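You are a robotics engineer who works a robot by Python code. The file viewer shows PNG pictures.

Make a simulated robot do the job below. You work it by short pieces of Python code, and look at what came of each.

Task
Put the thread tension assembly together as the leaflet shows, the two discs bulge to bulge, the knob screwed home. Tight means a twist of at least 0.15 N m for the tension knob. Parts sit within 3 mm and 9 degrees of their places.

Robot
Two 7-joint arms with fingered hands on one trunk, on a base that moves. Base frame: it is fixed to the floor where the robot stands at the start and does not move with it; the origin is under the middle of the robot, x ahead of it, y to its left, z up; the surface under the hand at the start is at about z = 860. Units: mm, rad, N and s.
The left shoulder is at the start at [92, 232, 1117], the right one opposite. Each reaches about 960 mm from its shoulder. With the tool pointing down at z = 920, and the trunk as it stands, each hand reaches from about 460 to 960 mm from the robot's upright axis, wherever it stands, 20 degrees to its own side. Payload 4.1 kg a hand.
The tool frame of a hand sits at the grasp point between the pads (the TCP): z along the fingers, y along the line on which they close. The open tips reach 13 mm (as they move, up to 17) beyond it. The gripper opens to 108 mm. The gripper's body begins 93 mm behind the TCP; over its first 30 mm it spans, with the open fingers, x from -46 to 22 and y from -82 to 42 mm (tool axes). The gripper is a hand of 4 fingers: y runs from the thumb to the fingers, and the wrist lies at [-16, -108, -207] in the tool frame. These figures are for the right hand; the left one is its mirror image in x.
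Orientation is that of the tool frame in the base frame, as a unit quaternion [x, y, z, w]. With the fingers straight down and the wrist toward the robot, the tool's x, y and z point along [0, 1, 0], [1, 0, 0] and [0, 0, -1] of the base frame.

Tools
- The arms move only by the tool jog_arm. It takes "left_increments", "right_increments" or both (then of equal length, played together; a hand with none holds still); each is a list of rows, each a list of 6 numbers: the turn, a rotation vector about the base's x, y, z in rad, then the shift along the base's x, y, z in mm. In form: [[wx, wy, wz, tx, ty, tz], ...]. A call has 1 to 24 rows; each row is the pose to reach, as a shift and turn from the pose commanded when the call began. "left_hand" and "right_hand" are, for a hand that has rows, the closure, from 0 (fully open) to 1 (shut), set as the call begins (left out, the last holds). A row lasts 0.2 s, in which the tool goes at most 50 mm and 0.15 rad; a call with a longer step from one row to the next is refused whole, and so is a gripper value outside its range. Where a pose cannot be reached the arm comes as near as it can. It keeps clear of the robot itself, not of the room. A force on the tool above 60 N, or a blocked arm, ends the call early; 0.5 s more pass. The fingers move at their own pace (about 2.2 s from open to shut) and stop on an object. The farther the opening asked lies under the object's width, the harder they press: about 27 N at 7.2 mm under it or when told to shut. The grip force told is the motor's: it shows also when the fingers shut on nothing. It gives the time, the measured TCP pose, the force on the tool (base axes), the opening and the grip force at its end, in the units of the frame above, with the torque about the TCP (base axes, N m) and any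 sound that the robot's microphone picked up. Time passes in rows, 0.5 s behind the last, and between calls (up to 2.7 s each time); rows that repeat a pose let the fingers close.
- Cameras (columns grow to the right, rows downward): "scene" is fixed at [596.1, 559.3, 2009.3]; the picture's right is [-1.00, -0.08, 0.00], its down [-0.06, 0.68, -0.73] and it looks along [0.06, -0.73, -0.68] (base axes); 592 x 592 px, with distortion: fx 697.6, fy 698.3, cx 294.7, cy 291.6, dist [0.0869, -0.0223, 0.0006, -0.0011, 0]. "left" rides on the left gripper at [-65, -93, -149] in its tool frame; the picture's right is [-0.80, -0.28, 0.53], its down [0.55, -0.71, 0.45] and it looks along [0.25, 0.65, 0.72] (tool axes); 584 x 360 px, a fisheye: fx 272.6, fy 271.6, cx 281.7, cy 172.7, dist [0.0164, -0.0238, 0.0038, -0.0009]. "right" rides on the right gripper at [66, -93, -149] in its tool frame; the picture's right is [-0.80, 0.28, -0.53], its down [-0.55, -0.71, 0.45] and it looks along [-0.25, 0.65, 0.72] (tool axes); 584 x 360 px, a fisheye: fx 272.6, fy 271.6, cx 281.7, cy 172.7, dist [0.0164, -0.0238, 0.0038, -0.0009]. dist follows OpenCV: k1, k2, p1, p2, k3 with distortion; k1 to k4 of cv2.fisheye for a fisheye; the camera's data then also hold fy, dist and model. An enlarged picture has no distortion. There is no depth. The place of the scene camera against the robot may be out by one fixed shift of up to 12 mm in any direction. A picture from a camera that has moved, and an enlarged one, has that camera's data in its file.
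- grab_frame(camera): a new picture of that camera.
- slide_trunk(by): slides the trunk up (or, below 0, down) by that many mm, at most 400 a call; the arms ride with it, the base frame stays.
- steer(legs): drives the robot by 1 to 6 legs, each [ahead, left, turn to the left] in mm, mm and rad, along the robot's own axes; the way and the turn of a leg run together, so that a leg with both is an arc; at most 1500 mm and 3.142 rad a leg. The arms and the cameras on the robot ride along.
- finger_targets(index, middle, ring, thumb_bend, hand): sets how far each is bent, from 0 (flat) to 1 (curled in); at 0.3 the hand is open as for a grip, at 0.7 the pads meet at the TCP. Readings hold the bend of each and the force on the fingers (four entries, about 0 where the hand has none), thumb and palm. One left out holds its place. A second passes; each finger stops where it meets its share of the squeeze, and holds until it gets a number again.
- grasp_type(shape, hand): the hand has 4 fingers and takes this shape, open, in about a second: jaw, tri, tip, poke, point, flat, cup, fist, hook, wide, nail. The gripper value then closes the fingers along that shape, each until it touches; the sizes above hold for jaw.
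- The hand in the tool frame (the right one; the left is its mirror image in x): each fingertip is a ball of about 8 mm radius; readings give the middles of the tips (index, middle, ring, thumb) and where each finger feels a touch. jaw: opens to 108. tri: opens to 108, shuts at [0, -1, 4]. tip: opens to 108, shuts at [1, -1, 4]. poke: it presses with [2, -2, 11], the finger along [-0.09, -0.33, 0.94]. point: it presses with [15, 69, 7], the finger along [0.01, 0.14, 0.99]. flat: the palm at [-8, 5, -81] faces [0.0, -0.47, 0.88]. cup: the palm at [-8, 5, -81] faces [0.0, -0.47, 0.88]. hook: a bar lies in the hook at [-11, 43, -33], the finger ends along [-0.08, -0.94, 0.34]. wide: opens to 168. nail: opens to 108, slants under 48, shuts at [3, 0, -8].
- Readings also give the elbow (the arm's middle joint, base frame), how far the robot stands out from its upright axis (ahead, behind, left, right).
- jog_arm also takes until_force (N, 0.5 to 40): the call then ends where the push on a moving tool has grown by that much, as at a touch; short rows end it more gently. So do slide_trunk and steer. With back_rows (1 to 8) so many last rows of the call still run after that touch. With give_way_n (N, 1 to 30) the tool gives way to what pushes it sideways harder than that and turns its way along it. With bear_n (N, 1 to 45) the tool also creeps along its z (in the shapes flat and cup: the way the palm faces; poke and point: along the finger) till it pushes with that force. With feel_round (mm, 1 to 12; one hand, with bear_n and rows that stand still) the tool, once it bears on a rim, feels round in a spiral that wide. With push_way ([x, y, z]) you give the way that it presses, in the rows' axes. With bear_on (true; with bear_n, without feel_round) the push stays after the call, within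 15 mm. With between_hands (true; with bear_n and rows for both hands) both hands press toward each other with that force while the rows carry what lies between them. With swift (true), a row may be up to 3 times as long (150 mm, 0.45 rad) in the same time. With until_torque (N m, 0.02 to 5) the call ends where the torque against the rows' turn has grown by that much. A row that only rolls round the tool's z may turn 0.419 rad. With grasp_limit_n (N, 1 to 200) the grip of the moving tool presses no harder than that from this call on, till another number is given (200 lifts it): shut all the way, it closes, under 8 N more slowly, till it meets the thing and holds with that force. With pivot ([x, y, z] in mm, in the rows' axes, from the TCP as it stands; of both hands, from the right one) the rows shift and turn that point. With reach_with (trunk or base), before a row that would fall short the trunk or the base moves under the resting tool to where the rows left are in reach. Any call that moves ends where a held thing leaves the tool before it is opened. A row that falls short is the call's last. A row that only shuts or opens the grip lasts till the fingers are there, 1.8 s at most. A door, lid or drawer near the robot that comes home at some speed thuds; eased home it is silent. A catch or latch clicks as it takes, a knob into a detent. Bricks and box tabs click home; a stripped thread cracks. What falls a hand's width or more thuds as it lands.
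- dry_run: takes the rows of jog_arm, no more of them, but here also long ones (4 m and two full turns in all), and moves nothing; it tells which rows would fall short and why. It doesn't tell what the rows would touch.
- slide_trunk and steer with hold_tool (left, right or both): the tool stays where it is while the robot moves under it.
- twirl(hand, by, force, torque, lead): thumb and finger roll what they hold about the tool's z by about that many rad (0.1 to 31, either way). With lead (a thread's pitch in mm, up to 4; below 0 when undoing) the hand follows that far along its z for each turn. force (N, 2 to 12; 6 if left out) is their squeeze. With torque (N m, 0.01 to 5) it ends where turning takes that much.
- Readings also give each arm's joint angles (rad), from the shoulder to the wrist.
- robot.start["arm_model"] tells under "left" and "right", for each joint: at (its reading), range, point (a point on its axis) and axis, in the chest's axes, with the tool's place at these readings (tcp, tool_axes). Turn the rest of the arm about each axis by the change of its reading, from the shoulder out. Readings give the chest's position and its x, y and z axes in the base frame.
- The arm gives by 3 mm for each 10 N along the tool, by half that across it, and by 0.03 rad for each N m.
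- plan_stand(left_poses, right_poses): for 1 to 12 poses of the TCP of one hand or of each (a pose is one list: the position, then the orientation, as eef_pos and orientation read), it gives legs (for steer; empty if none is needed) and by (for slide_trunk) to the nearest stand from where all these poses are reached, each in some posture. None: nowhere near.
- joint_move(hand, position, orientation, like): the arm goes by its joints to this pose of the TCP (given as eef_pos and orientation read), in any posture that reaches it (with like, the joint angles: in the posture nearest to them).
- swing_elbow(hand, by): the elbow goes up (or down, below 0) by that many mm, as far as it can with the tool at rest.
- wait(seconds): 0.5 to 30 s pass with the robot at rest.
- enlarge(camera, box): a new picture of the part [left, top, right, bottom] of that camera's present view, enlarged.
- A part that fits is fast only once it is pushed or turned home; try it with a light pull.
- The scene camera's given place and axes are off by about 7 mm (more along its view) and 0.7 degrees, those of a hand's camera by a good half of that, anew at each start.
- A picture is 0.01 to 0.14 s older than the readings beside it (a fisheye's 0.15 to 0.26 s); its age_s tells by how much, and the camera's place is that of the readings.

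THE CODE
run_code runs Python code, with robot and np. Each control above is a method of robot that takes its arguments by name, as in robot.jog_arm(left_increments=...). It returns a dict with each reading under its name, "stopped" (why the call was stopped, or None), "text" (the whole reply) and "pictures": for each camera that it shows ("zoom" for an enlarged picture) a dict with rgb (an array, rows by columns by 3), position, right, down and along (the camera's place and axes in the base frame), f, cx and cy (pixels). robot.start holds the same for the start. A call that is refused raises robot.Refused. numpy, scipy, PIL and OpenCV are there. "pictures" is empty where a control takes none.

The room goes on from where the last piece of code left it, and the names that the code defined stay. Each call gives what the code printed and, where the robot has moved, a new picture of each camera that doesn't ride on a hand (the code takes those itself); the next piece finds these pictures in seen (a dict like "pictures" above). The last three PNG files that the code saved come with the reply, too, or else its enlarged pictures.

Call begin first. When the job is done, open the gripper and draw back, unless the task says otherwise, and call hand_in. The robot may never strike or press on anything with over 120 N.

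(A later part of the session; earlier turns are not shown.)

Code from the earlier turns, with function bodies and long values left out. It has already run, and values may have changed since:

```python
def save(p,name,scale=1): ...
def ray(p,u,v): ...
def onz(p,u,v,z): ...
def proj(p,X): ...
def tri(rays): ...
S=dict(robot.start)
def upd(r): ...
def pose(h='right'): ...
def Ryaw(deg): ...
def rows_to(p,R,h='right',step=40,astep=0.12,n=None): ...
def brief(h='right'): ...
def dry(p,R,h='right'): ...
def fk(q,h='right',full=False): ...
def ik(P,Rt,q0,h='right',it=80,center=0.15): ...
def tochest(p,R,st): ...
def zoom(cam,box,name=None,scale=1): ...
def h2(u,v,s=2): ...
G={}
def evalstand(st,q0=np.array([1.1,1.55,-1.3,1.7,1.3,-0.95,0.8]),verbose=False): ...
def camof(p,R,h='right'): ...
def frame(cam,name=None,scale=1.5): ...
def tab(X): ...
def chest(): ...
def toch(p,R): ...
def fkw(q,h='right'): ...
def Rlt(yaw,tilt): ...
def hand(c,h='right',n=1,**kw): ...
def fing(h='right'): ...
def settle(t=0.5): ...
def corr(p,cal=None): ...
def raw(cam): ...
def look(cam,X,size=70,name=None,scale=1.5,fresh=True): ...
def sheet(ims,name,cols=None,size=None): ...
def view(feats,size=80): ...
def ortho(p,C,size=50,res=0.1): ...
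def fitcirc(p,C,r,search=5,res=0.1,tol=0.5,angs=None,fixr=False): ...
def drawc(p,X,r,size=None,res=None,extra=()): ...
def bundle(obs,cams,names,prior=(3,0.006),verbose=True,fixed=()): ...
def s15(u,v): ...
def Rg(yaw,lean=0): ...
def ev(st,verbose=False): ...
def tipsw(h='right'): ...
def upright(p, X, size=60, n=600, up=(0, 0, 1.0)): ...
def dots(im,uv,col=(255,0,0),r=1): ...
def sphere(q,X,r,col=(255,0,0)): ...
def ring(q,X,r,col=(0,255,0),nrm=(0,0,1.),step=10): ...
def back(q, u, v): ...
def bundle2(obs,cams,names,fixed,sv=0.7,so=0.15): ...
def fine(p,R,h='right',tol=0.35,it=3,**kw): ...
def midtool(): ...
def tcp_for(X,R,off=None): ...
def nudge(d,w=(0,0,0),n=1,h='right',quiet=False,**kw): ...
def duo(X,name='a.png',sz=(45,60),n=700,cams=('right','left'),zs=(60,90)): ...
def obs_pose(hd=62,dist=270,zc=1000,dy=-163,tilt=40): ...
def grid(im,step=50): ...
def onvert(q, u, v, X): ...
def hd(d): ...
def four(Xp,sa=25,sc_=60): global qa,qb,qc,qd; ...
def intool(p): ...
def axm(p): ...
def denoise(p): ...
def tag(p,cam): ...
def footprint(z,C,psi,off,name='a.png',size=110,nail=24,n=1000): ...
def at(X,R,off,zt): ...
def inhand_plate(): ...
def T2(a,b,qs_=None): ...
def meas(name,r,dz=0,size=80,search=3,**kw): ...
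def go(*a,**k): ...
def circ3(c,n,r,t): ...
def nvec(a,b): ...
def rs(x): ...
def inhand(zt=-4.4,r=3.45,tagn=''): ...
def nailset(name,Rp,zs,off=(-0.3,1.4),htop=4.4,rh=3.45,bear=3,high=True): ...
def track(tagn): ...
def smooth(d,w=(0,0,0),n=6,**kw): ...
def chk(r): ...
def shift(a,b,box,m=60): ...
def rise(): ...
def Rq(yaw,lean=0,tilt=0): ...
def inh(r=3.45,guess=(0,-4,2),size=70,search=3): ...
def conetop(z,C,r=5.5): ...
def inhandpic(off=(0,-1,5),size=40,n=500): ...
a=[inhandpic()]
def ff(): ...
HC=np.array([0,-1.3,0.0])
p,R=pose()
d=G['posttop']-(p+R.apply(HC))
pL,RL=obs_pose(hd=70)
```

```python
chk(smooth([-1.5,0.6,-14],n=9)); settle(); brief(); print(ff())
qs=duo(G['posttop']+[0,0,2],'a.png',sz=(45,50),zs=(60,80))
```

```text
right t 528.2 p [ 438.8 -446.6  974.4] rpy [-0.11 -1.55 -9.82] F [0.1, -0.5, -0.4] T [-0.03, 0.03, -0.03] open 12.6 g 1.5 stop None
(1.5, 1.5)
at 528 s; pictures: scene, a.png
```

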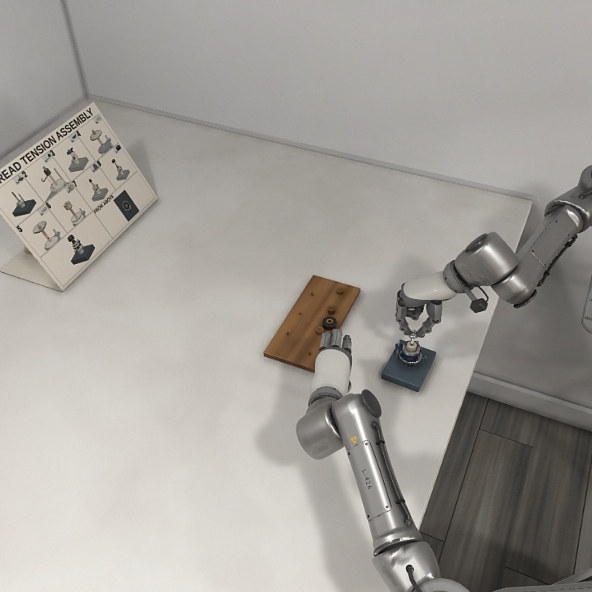

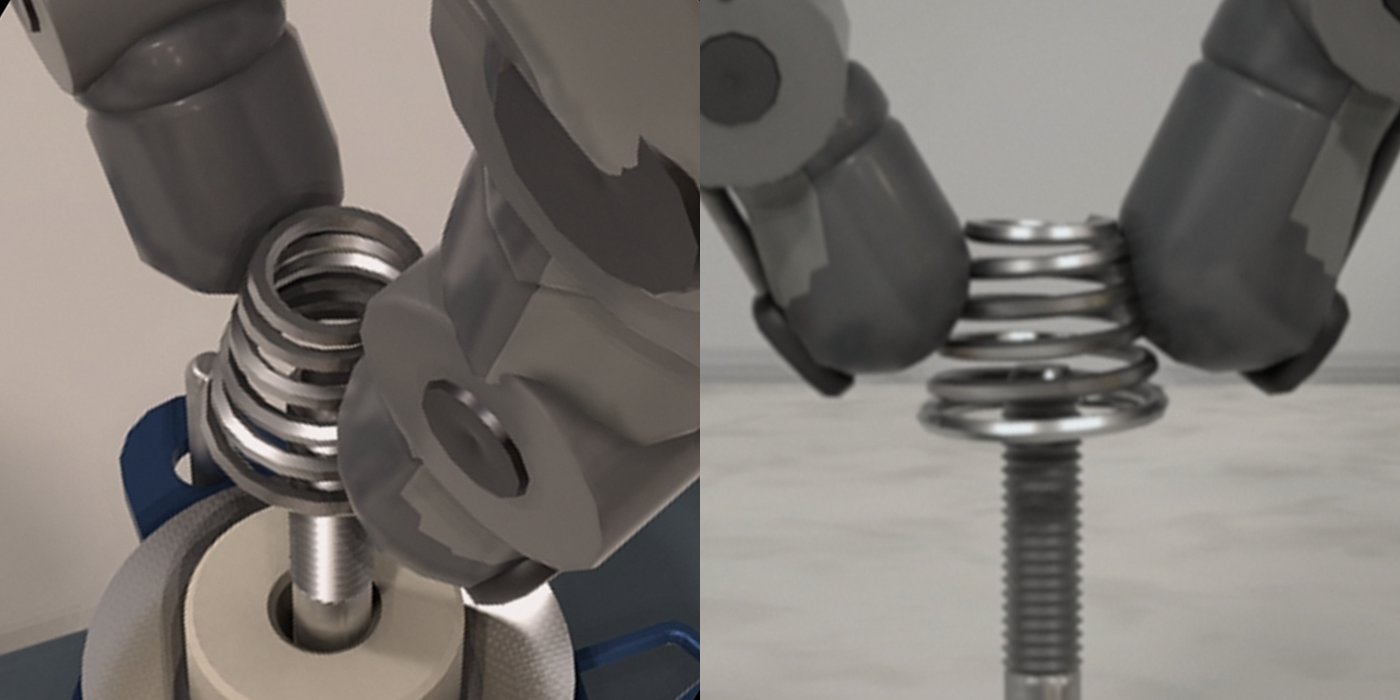

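```python
r=nudge([0.2,0.4,-13],n=13,until_force=1.5); print(ff())
qs=duo(G['posttop']+[0,0,-6],'a.png',sz=(45,55),zs=(60,80))
```

```text
right t 531.1 p [ 439.  -445.1  961.7] rpy [-0.13 -1.39 -9.65] F [-0.6, 0.7, -1.1] T [-0.03, -0.03, 0.03] open 12.6 g 2.1 stop None
(1.5, 1.4)
at 531 s; pictures: scene, a.png
```

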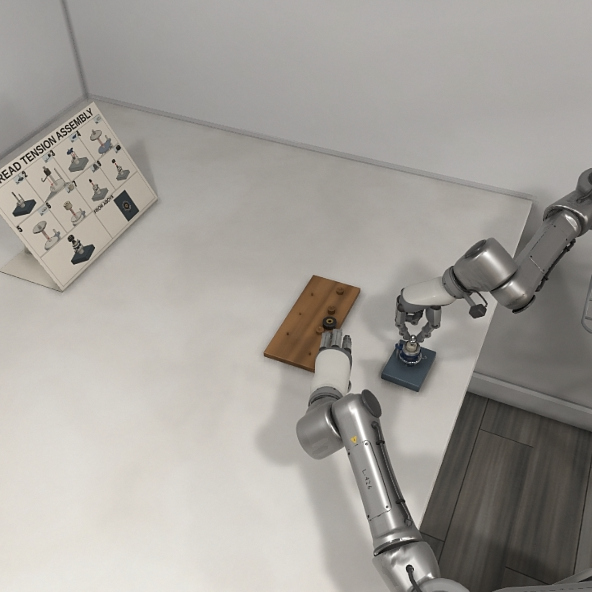

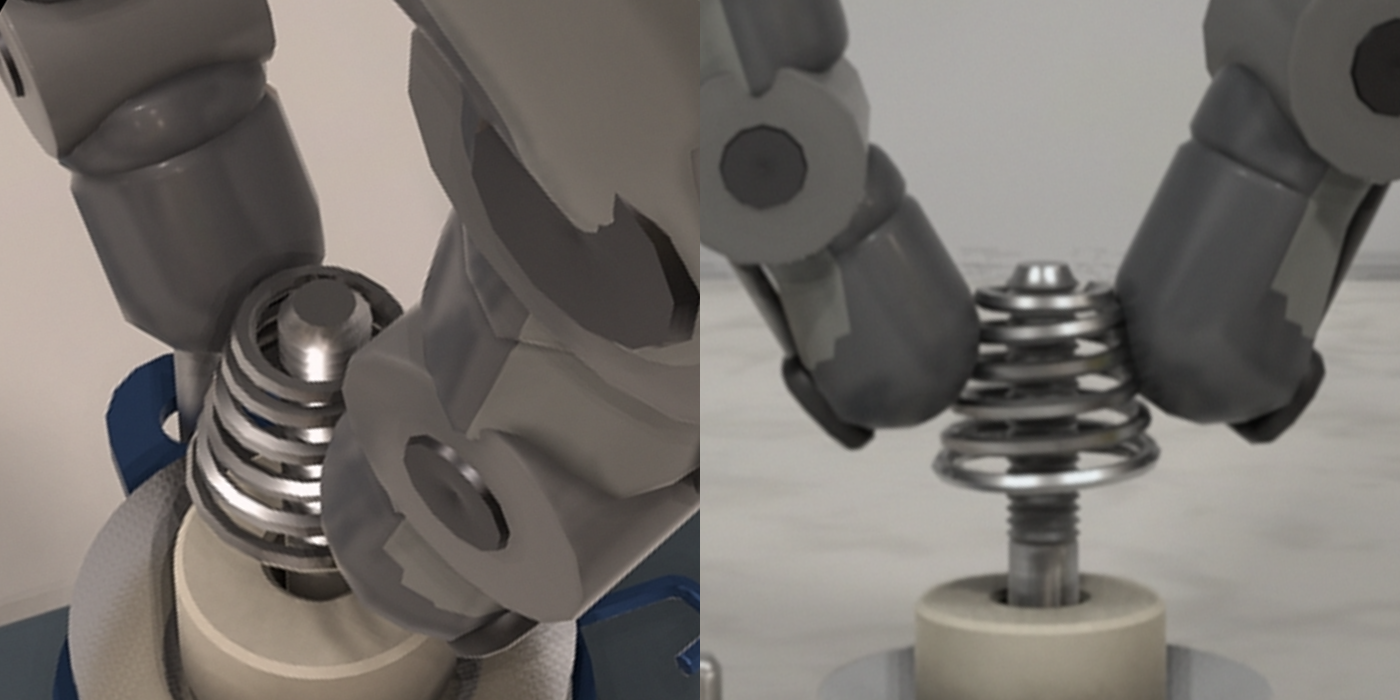

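```python
r=nudge([0,-0.3,-8.7],n=9,until_force=1.5); print(ff())
qs=duo(G['posttop']+[0,0,-12],'b.png',sz=(45,55),zs=(60,80))
hand(0.72,n=3); settle(); fing()
r=nudge([0,0,15],n=8,until_force=3); chk(r)
r=nudge([0,0,40],n=8,until_force=4); chk(r)
qs=duo(G['posttop']+[0,0,-20],'a.png',sz=(80,75),zs=(100,110))
```

```text
right t 533.2 p [ 439.2 -447.   955.2] rpy [-0.11 -1.55 -9.82] F [0.1, 0.5, -0.5] T [0.02, 0.01, 0.01] open 12.6 g 2.5 stop None
(1.6, 1.5)
open 30.9 g 0.1 tips [[0.1, 22.0, 3.7], [-9.2, -3.0, -50.9], [-26.1, -8.0, -60.5], [-0.6, -23.5, 2.9]] bend [0.59, 0.93, 0.95, 0.59] ff [0.0, 0.0, 0.0, 0.0, 0.1, 0.0]
right t 537.4 p [ 438.5 -446.4  968.1] rpy [-0.11 -1.55 -9.82] F [0.1, -0.8, 0.0] T [0.0, 0.0, -0.02] open 30.9 g 0.0 stop None
right t 539.5 p [ 440.5 -446.4 1007.9] rpy [-0.12 -1.39 -9.82] F [-0.7, -0.7, -0.7] T [-0.01, 0.0, -0.01] open 30.9 g 0.0 stop None
at 539 s; pictures: scene, b.png, a.png
```

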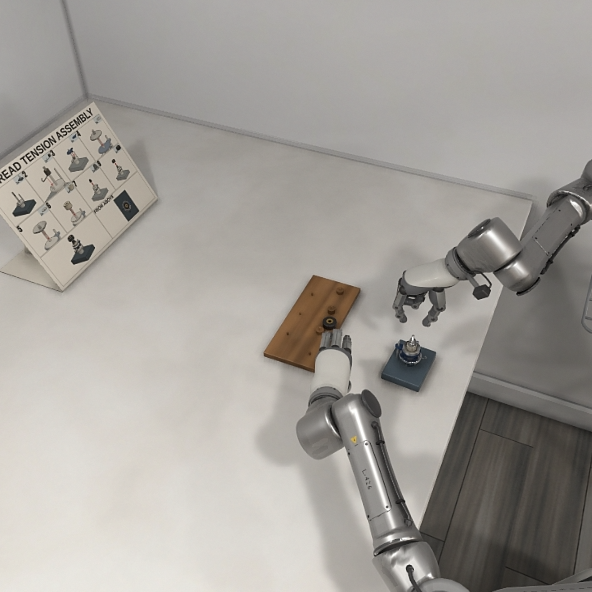

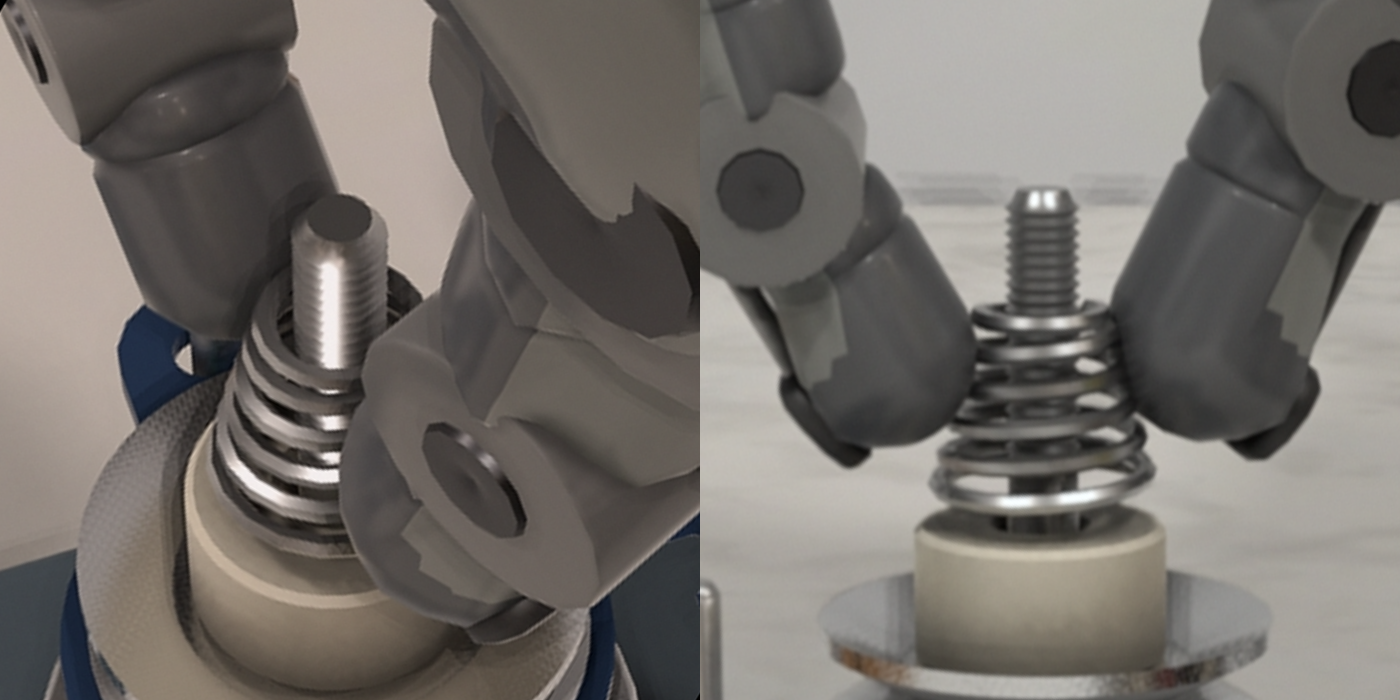

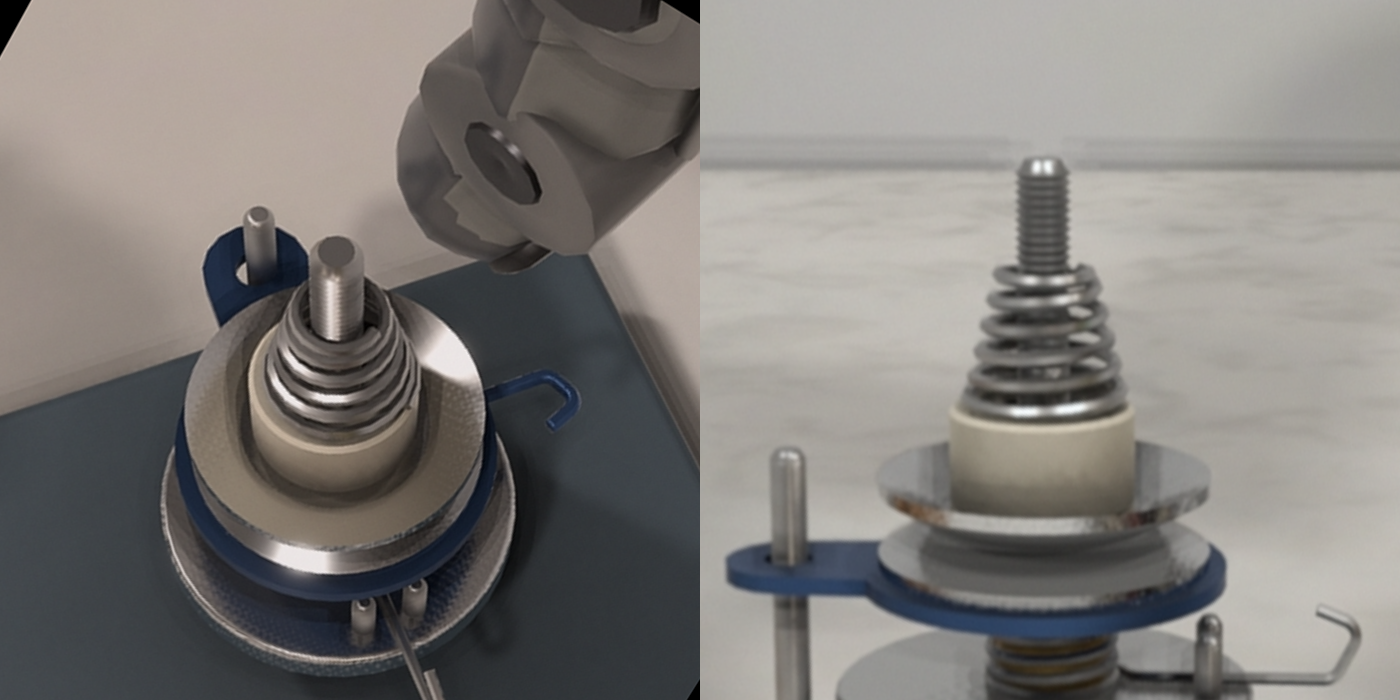

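```python
go((690,-280,975),Rlt(-92,36),'left')
hand(0.58,n=3,grasp_limit_n=6)
R=Rq(-25,0,1.0)
pt=tcp_for(G['knob']+[0,0,40],R,np.array([0,-0.4,3.9]))
go((pt[0],pt[1],1005),R); go(pt,R); settle()
p,Rc=pose(); pt[2]-=24; chk(smooth(pt-p,(R*Rc.inv()).as_rotvec(),n=6)); settle(); brief(); fing()
f,t=meas('knob',7.2,search=3)
qs=duo(G['knob'],'a.png',sz=(80,80),zs=(100,110)); print(tipsw()[[0,3]])
```

```text
left t 540.8 p [ 692.9 -280.4  972.9] rpy [ -0.38 -35.9  -92.17] F [-0.4, 0.5, 0.3] T [0.01, 0.03, 0.01] open 107.8 g 0.1 stop None
right t 543.6 p [ 609.5 -548.6 1005.1] rpy [  0.14  -0.63 -24.81] F [0.1, 1.0, 0.1] T [-0.01, -0.03, 0.04] open 45.8 g 0.1 stop None
right t 544.5 p [ 612.1 -553.   931.4] rpy [  0.08  -0.73 -24.75] F [0.2, -0.7, 0.4] T [-0.01, -0.03, 0.03] open 45.8 g 0.1 stop None
right t 547.0 p [ 612.  -551.   908.2] rpy [ -0.25  -1.47 -25.32] F [0.1, -1.2, -0.4] T [0.02, 0.02, -0.02] open 45.8 g 0.2 stop None
open 45.8 g 0.2 tips [[0.2, 31.1, 4.5], [-9.2, -3.0, -50.9], [-26.1, -8.0, -60.5], [-3.1, -30.5, 3.5]] bend [0.53, 0.93, 0.95, 0.55] ff [0.0, 0.0, 0.0, 0.1, 0.0, 0.0]
knob [ 611.8  -550.58  888.81] r 7.42 q 1.0 tool [ 0.38 -0.86 19.38]
[[ 640.28 -564.18  904.5 ]
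 [ 583.19 -540.82  903.93]]
at 547 s; pictures: scene, a.png
```

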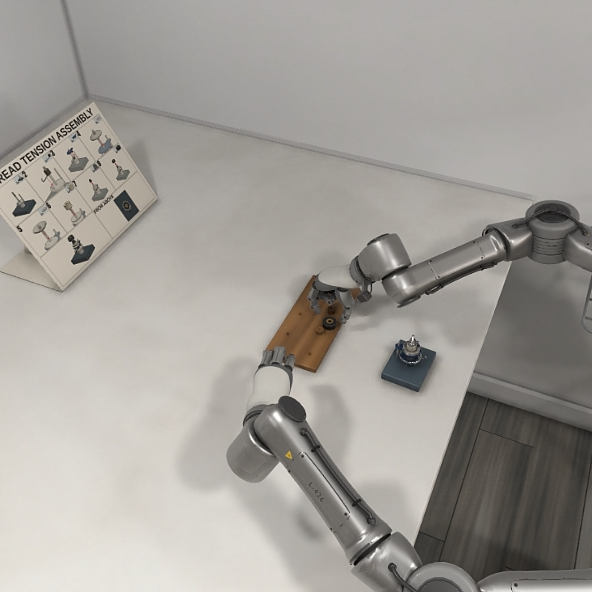

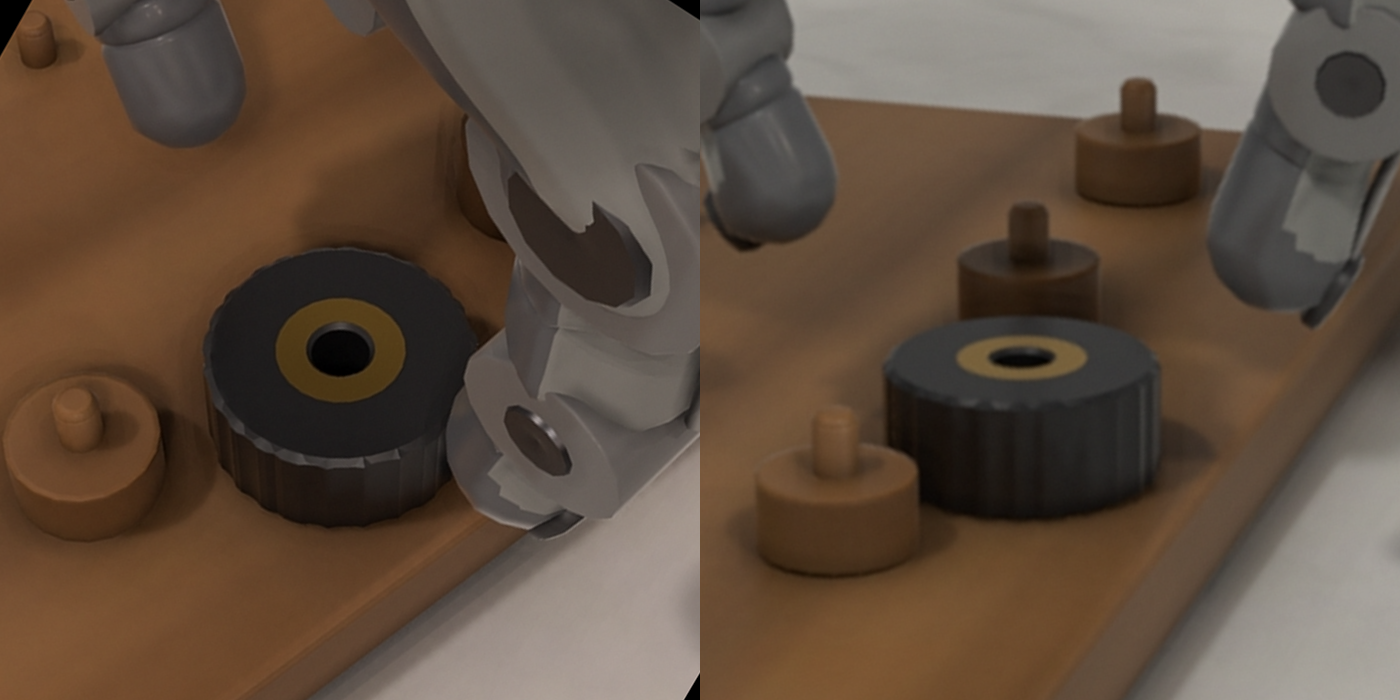

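```python
G['knob']=np.array([611.6,-550.8,888.8])
p,R=pose(); d=R.apply([1.0,-0.4,0]); d[2]=-20
r=nudge(d,n=14,until_force=2); settle(); hand(0.64,n=3); brief(); fing()
f,t=meas('knob',7.4,search=3)
qs=duo(G['knob']-[0,0,4],'a.png',sz=(70,80),zs=(90,110)); print(tipsw()[[0,3]])
```

```text
right t 550.0 p [ 611.7 -550.1  889.2] rpy [ -0.25  -1.47 -25.41] F [0.9, -0.1, -1.2] T [0.0, 0.01, -0.03] open 45.8 g 0.1 stop None
right t 551.7 p [ 611.7 -550.   889.4] rpy [ -0.25  -1.47 -25.32] F [0.3, 0.7, -0.6] T [0.01, 0.0, 0.01] open 40.9 g 0.0 stop None
open 40.9 g 0.0 tips [[-0.3, 26.7, 4.0], [-9.7, -3.6, -50.7], [-26.1, -8.0, -60.5], [-2.9, -27.1, 3.0]] bend [0.56, 0.93, 0.95, 0.55] ff [0.1, 0.0, 0.1, 0.0, 0.1, 0.1]
knob [ 612.24 -550.1   888.8 ] r 7.45 q 1.0 tool [0.15 0.52 0.61]
[[ 635.78 -561.75  886.09]
 [ 586.03 -541.08  885.72]]
at 552 s; pictures: scene, a.png
```

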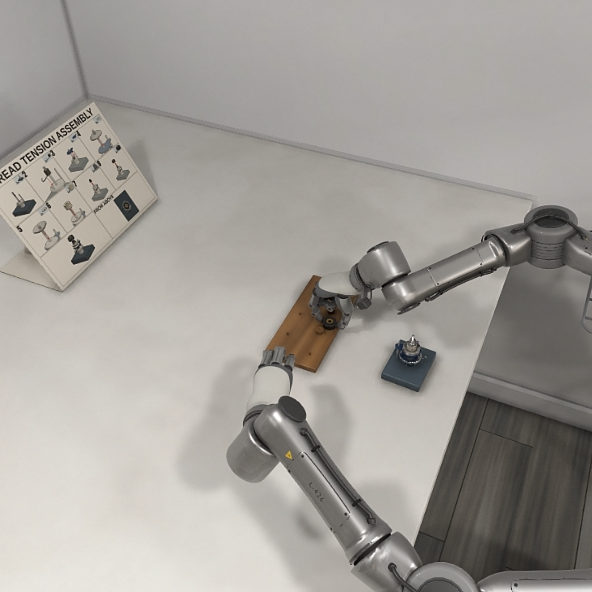

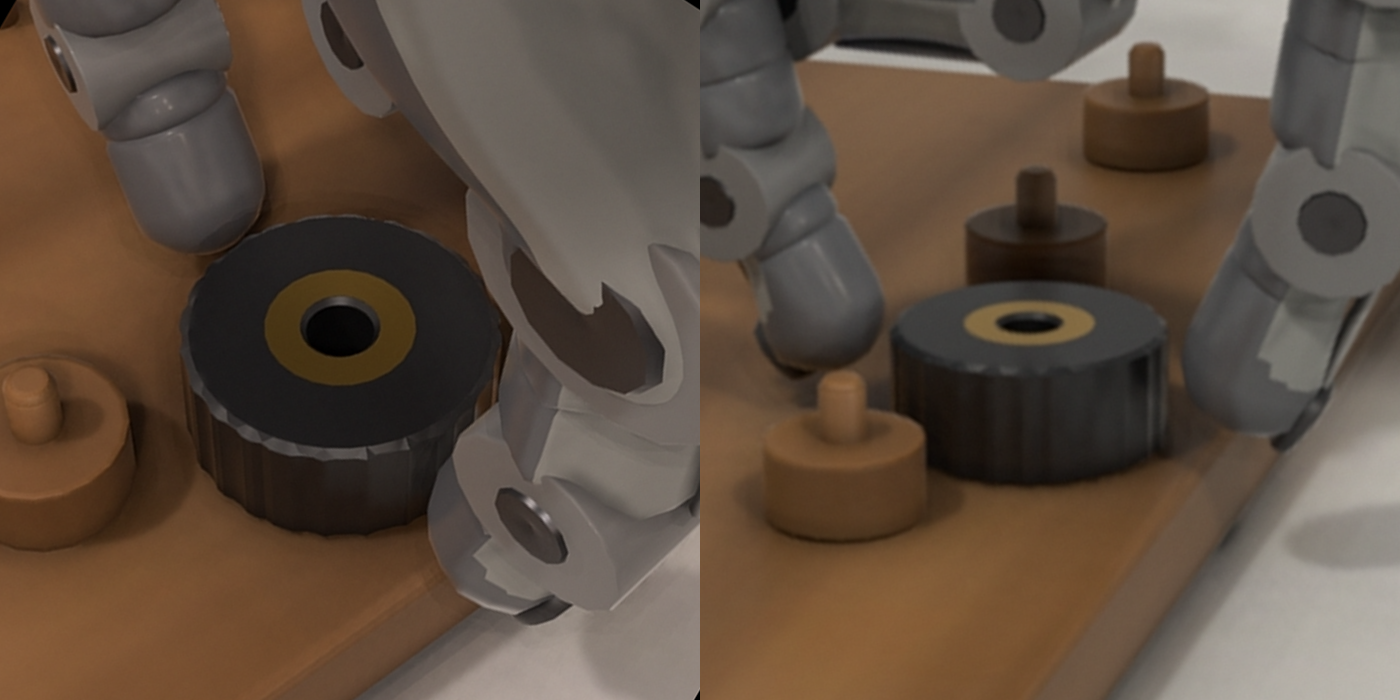

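```python
p,R=pose(); d=R.apply([0.6,0.5,0]); d[2]=-1.3
nudge(d,n=3); f,t=meas('knob',7.4,search=3)
hand(0.80,n=5,grasp_limit_n=5); settle(); brief(); fing()
f,t=meas('knob',7.4,search=3)
qs=duo(G['knob']-[0,0,4],'a.png',sz=(70,80),zs=(90,110)); print(tipsw()[[0,3]])
```

```text
right t 552.4 p [ 613.1 -550.8  887.6] rpy [ -0.25  -1.47 -25.41] F [-0.7, -0.5, 0.3] T [-0.02, 0.05, 0.01] open 40.9 g 0.0 stop None
knob [ 612.88 -549.87  888.8 ] r 7.36 q 1.0 tool [ 0.74 -0.56 -1.22]
right t 554.8 p [ 613.1 -550.7  887.7] rpy [ -0.25  -1.47 -25.32] F [0.1, -0.3, -0.1] T [0.0, -0.03, -0.01] open 29.6 g 4.9 stop None
open 29.6 g 4.9 tips [[-0.1, 21.7, 3.6], [-8.1, -3.3, -60.8], [-26.9, -5.8, -69.3], [-0.6, -21.5, 2.3]] bend [0.6, 0.99, 1.0, 0.59] ff [3.7, 0.1, 0.1, 0.0, 3.6, 0.0]
knob [ 612.88 -551.13  888.8 ] r 7.42 q 1.0 tool [-0.49  0.02 -1.1 ]
[[ 632.74 -560.12  884.66]
 [ 593.46 -542.09  884.85]]
at 555 s; pictures: scene, a.png
```

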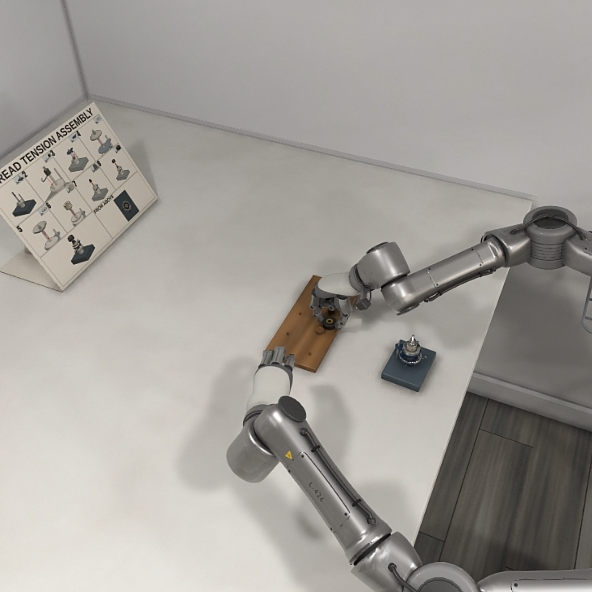

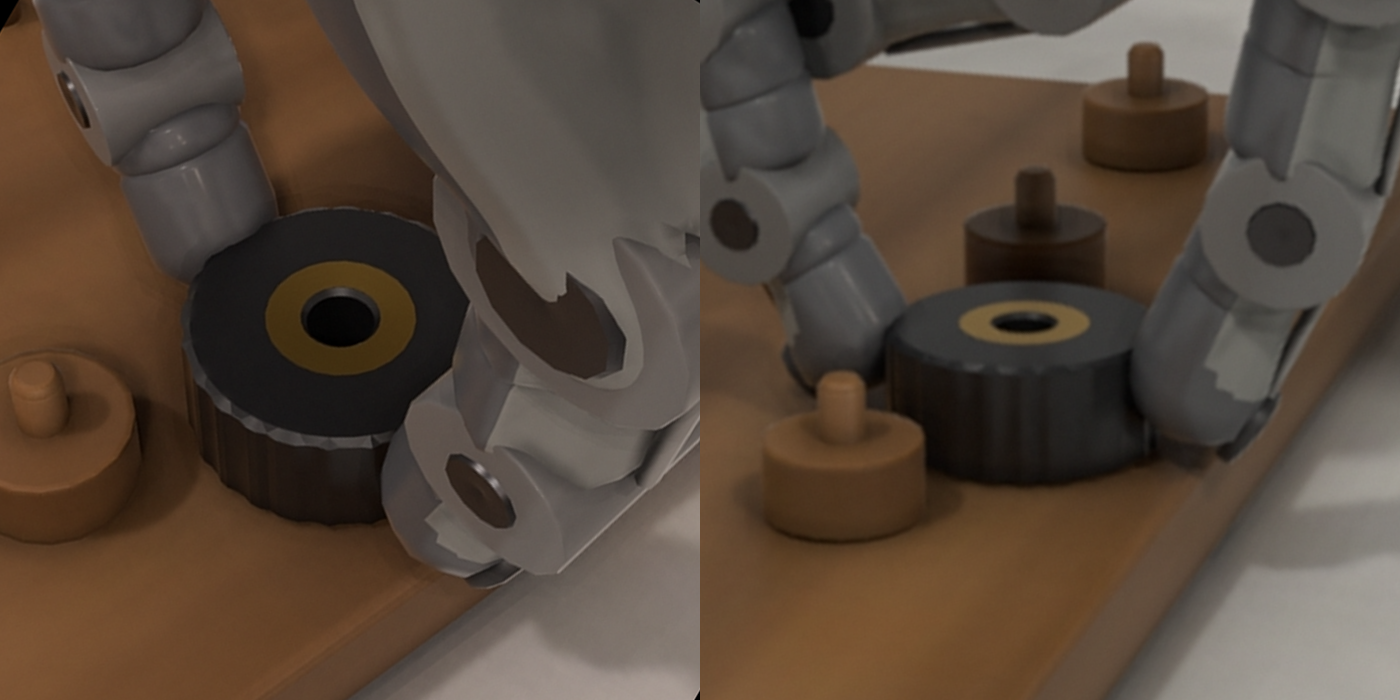

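```python
hand(0.88,n=4,grasp_limit_n=7); settle(); fing()
inh(7.4,(-0.5,0,-1.1))
chk(smooth([0,0,3],n=3)); settle(2); inh(7.4,(-0.5,0,-1.1))
chk(smooth([-5,-2,2],n=3)); chk(smooth([3,0,-1],n=3)); settle(2); inh(7.4,(-0.5,0,-1.1)); fing(); brief()
qs=duo(G['knob']-[0,0,0],'a.png',sz=(70,80),zs=(90,110))
```

```text
open 29.0 g 6.6 tips [[-0.1, 21.7, 3.6], [-8.6, -1.2, -64.4], [-26.1, -5.0, -71.3], [-0.6, -21.5, 2.3]] bend [0.6, 1.0, 1.0, 0.59] ff [5.6, 0.0, 0.0, 0.0, 5.4, 0.0]
t 556.6 hole [-0.9  -0.27 -1.11] r 7.43 q 1.0 open 29.0 ff 5.6 5.4 z 887.6
t 559.7 hole [-0.36 -0.52 -1.11] r 7.4 q 1.0 open 28.0 ff 5.9 5.8 z 890.7
t 563.9 hole [-0.54 -0.41 -1.11] r 7.41 q 1.0 open 27.9 ff 5.9 5.9 z 891.2
open 27.9 g 7.2 tips [[1.1, 21.8, 4.7], [-8.6, -1.2, -64.4], [-26.1, -5.0, -71.3], [-0.6, -21.5, 2.3]] bend [0.6, 1.0, 1.0, 0.6] ff [5.9, 0.0, 0.0, 0.1, 5.9, 0.1]
right t 563.9 p [ 610.1 -552.7  891.2] rpy [ -0.25  -1.47 -25.32] F [0.0, -0.4, -0.3] T [0.02, 0.02, 0.03] open 27.9 g 7.2 stop None
at 564 s; pictures: scene, a.png
```

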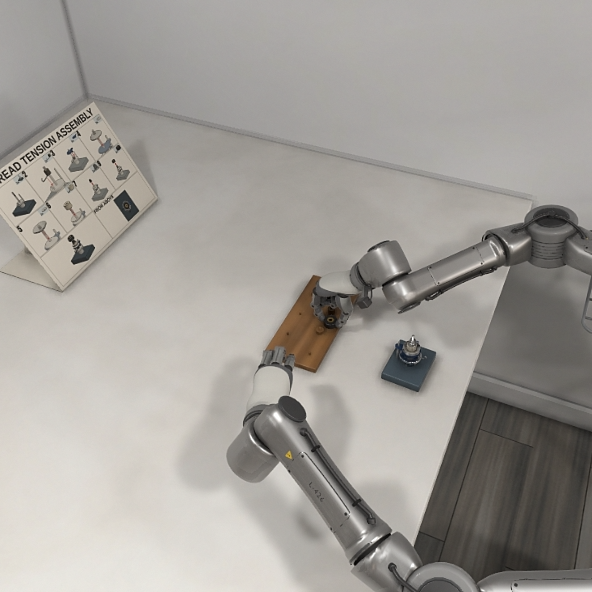

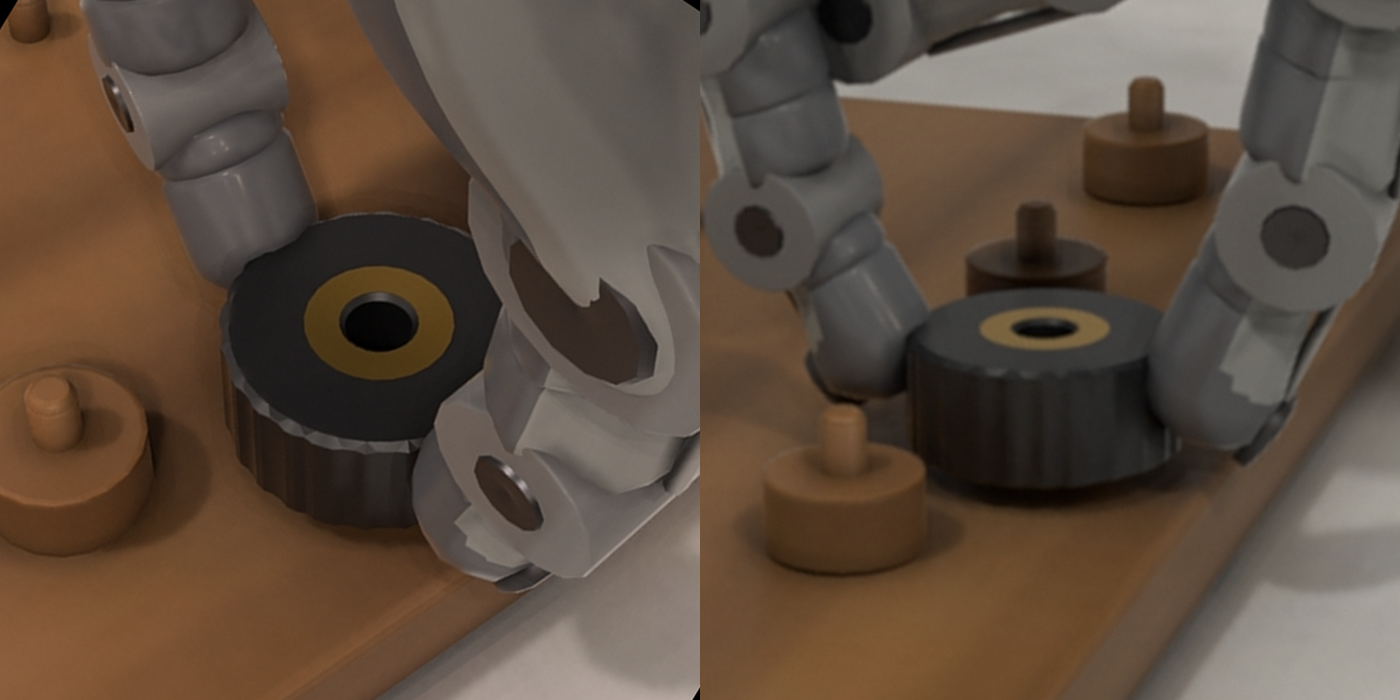

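```python
HK=np.array([-0.54,-0.41,-1.1])
chk(smooth([0,0,22],n=6)); p,R=pose()
chk(smooth([520-p[0],-530-p[1],76],n=22)); inh(7.4,HK)
p,R=pose(); d=G['posttop']+[0,0,14.3+10]-(p+R.apply(HK))
chk(smooth(d,w=(0,0,np.radians(35)),n=22)); t=inh(7.4,HK)
pL,RL=obs_pose(hd=80); go(pL,RL,'left'); settle(); brief(); fing()
qs=duo(G['posttop']+[0,0,10],'a.png',sz=(65,65),zs=(85,95))
```

```text
t 570.5 hole [-0.53 -0.33 -1.1 ] r 7.39 q 1.0 open 27.5 ff 5.5 5.4 z 990.9
t 575.4 hole [-0.6  -0.35 -1.1 ] r 7.37 q 1.0 open 27.5 ff 5.6 5.4 z 986.8
left t 576.8 p [ 570.8 -338.   948.4] rpy [  0.46 -39.98 -83.21] F [-0.6, 0.6, -0.1] T [0.01, 0.0, 0.0] open 107.8 g 0.0 stop None
right t 577.3 p [ 439.4 -445.8  986.8] rpy [-0.04 -1.38  9.66] F [0.0, -0.3, 0.3] T [0.0, -0.01, 0.01] open 27.5 g 7.1 stop None
open 27.5 g 7.1 tips [[1.1, 21.8, 4.7], [-8.6, -1.2, -64.4], [-26.1, -5.0, -71.3], [-0.6, -21.5, 2.3]] bend [0.6, 1.0, 1.0, 0.6] ff [5.4, 0.0, 0.1, 0.0, 5.4, 0.1]
at 577 s; pictures: scene, a.png
```

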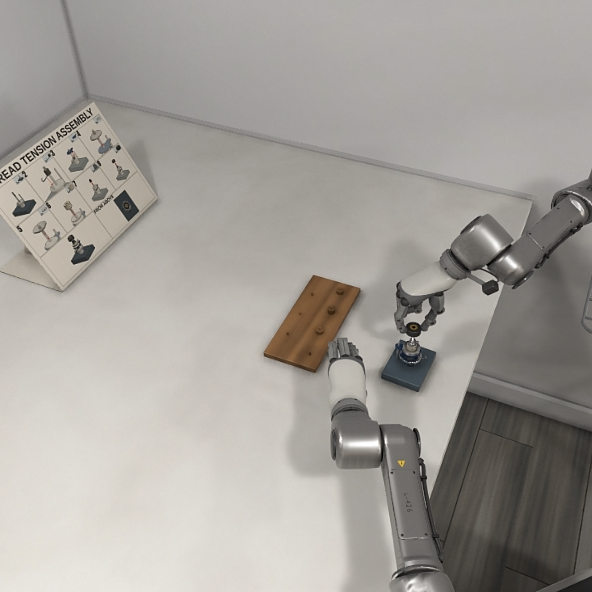

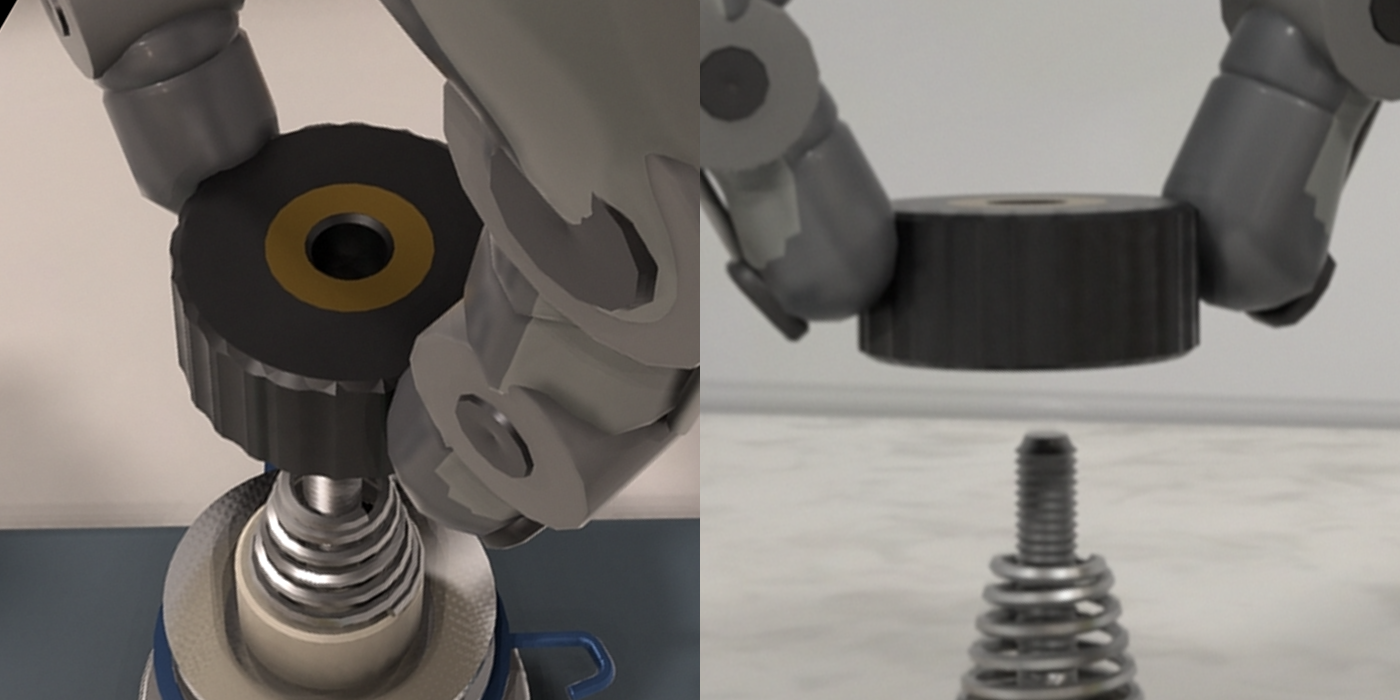

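```python
chk(smooth([-1.1,2.0,-5],n=6)); settle(); brief()
qs=duo(G['posttop']+[0,0,3],'a.png',sz=(50,50),zs=(70,80))
```

```text
right t 579.1 p [ 437.5 -445.9  981. ] rpy [-0.04 -1.38  9.66] F [1.0, -0.5, -0.5] T [0.03, 0.01, -0.02] open 27.5 g 6.9 stop None
at 579 s; pictures: scene, a.png
```

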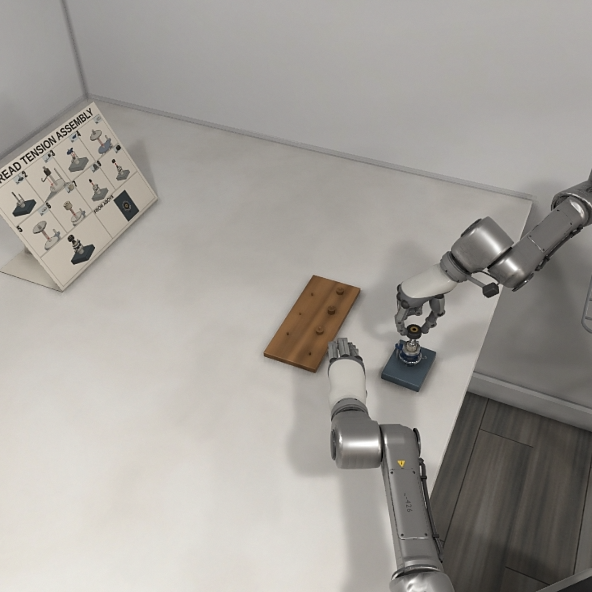

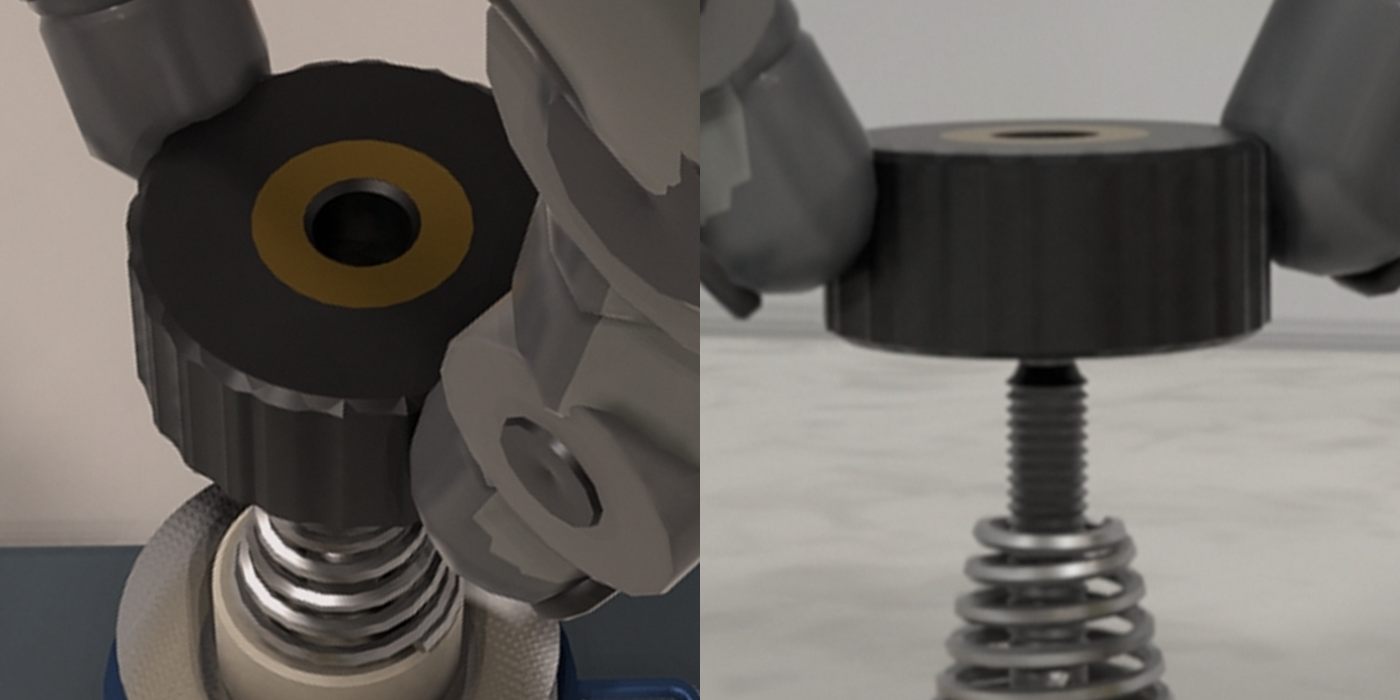

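```python
chk(smooth([0.2,1.0,0],n=3)); settle(); brief()
qs=duo(G['posttop']+[0,0,0],'a.png',sz=(55,50),zs=(75,80))
```

```text
right t 580.3 p [ 438.6 -443.1  981. ] rpy [-0.04 -1.38  9.66] F [-0.3, 0.1, 0.0] T [0.02, 0.0, 0.01] open 27.5 g 7.3 stop None
at 580 s; pictures: scene, a.png
```

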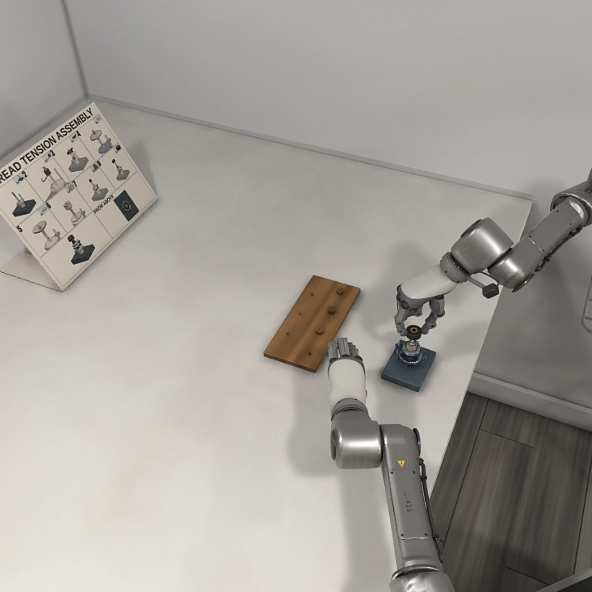

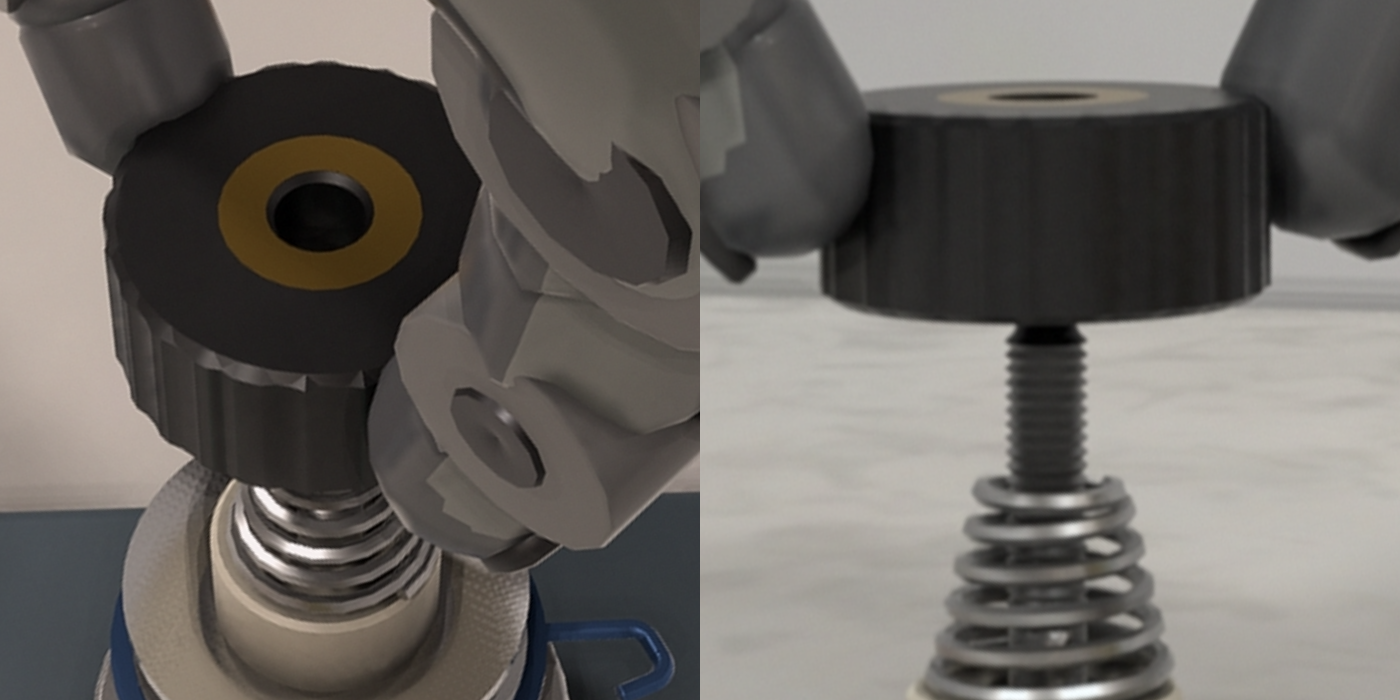

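```python
r=nudge([0,-0.3,-7],n=14,until_force=2.0); settle(); brief(); fing()
qs=duo(G['posttop']+[0,0,0],'a.png',sz=(55,50),zs=(75,80))
```

```text
right t 583.4 p [ 438.1 -445.5  973.9] rpy [-0.04 -1.38  9.66] F [-0.7, 0.0, 0.2] T [-0.02, -0.01, 0.03] open 27.5 g 7.2 stop None
right t 583.9 p [ 438.1 -445.4  973.8] rpy [-0.04 -1.38  9.66] F [0.2, -0.9, -1.1] T [0.0, 0.01, -0.01] open 27.5 g 7.3 stop None
open 27.5 g 7.3 tips [[1.1, 21.8, 4.7], [-8.6, -1.2, -64.4], [-26.1, -5.0, -71.3], [-0.6, -21.5, 2.3]] bend [0.6, 1.0, 1.0, 0.6] ff [5.4, 0.0, 0.0, 0.1, 5.4, 0.0]
at 584 s; pictures: scene, a.png
```

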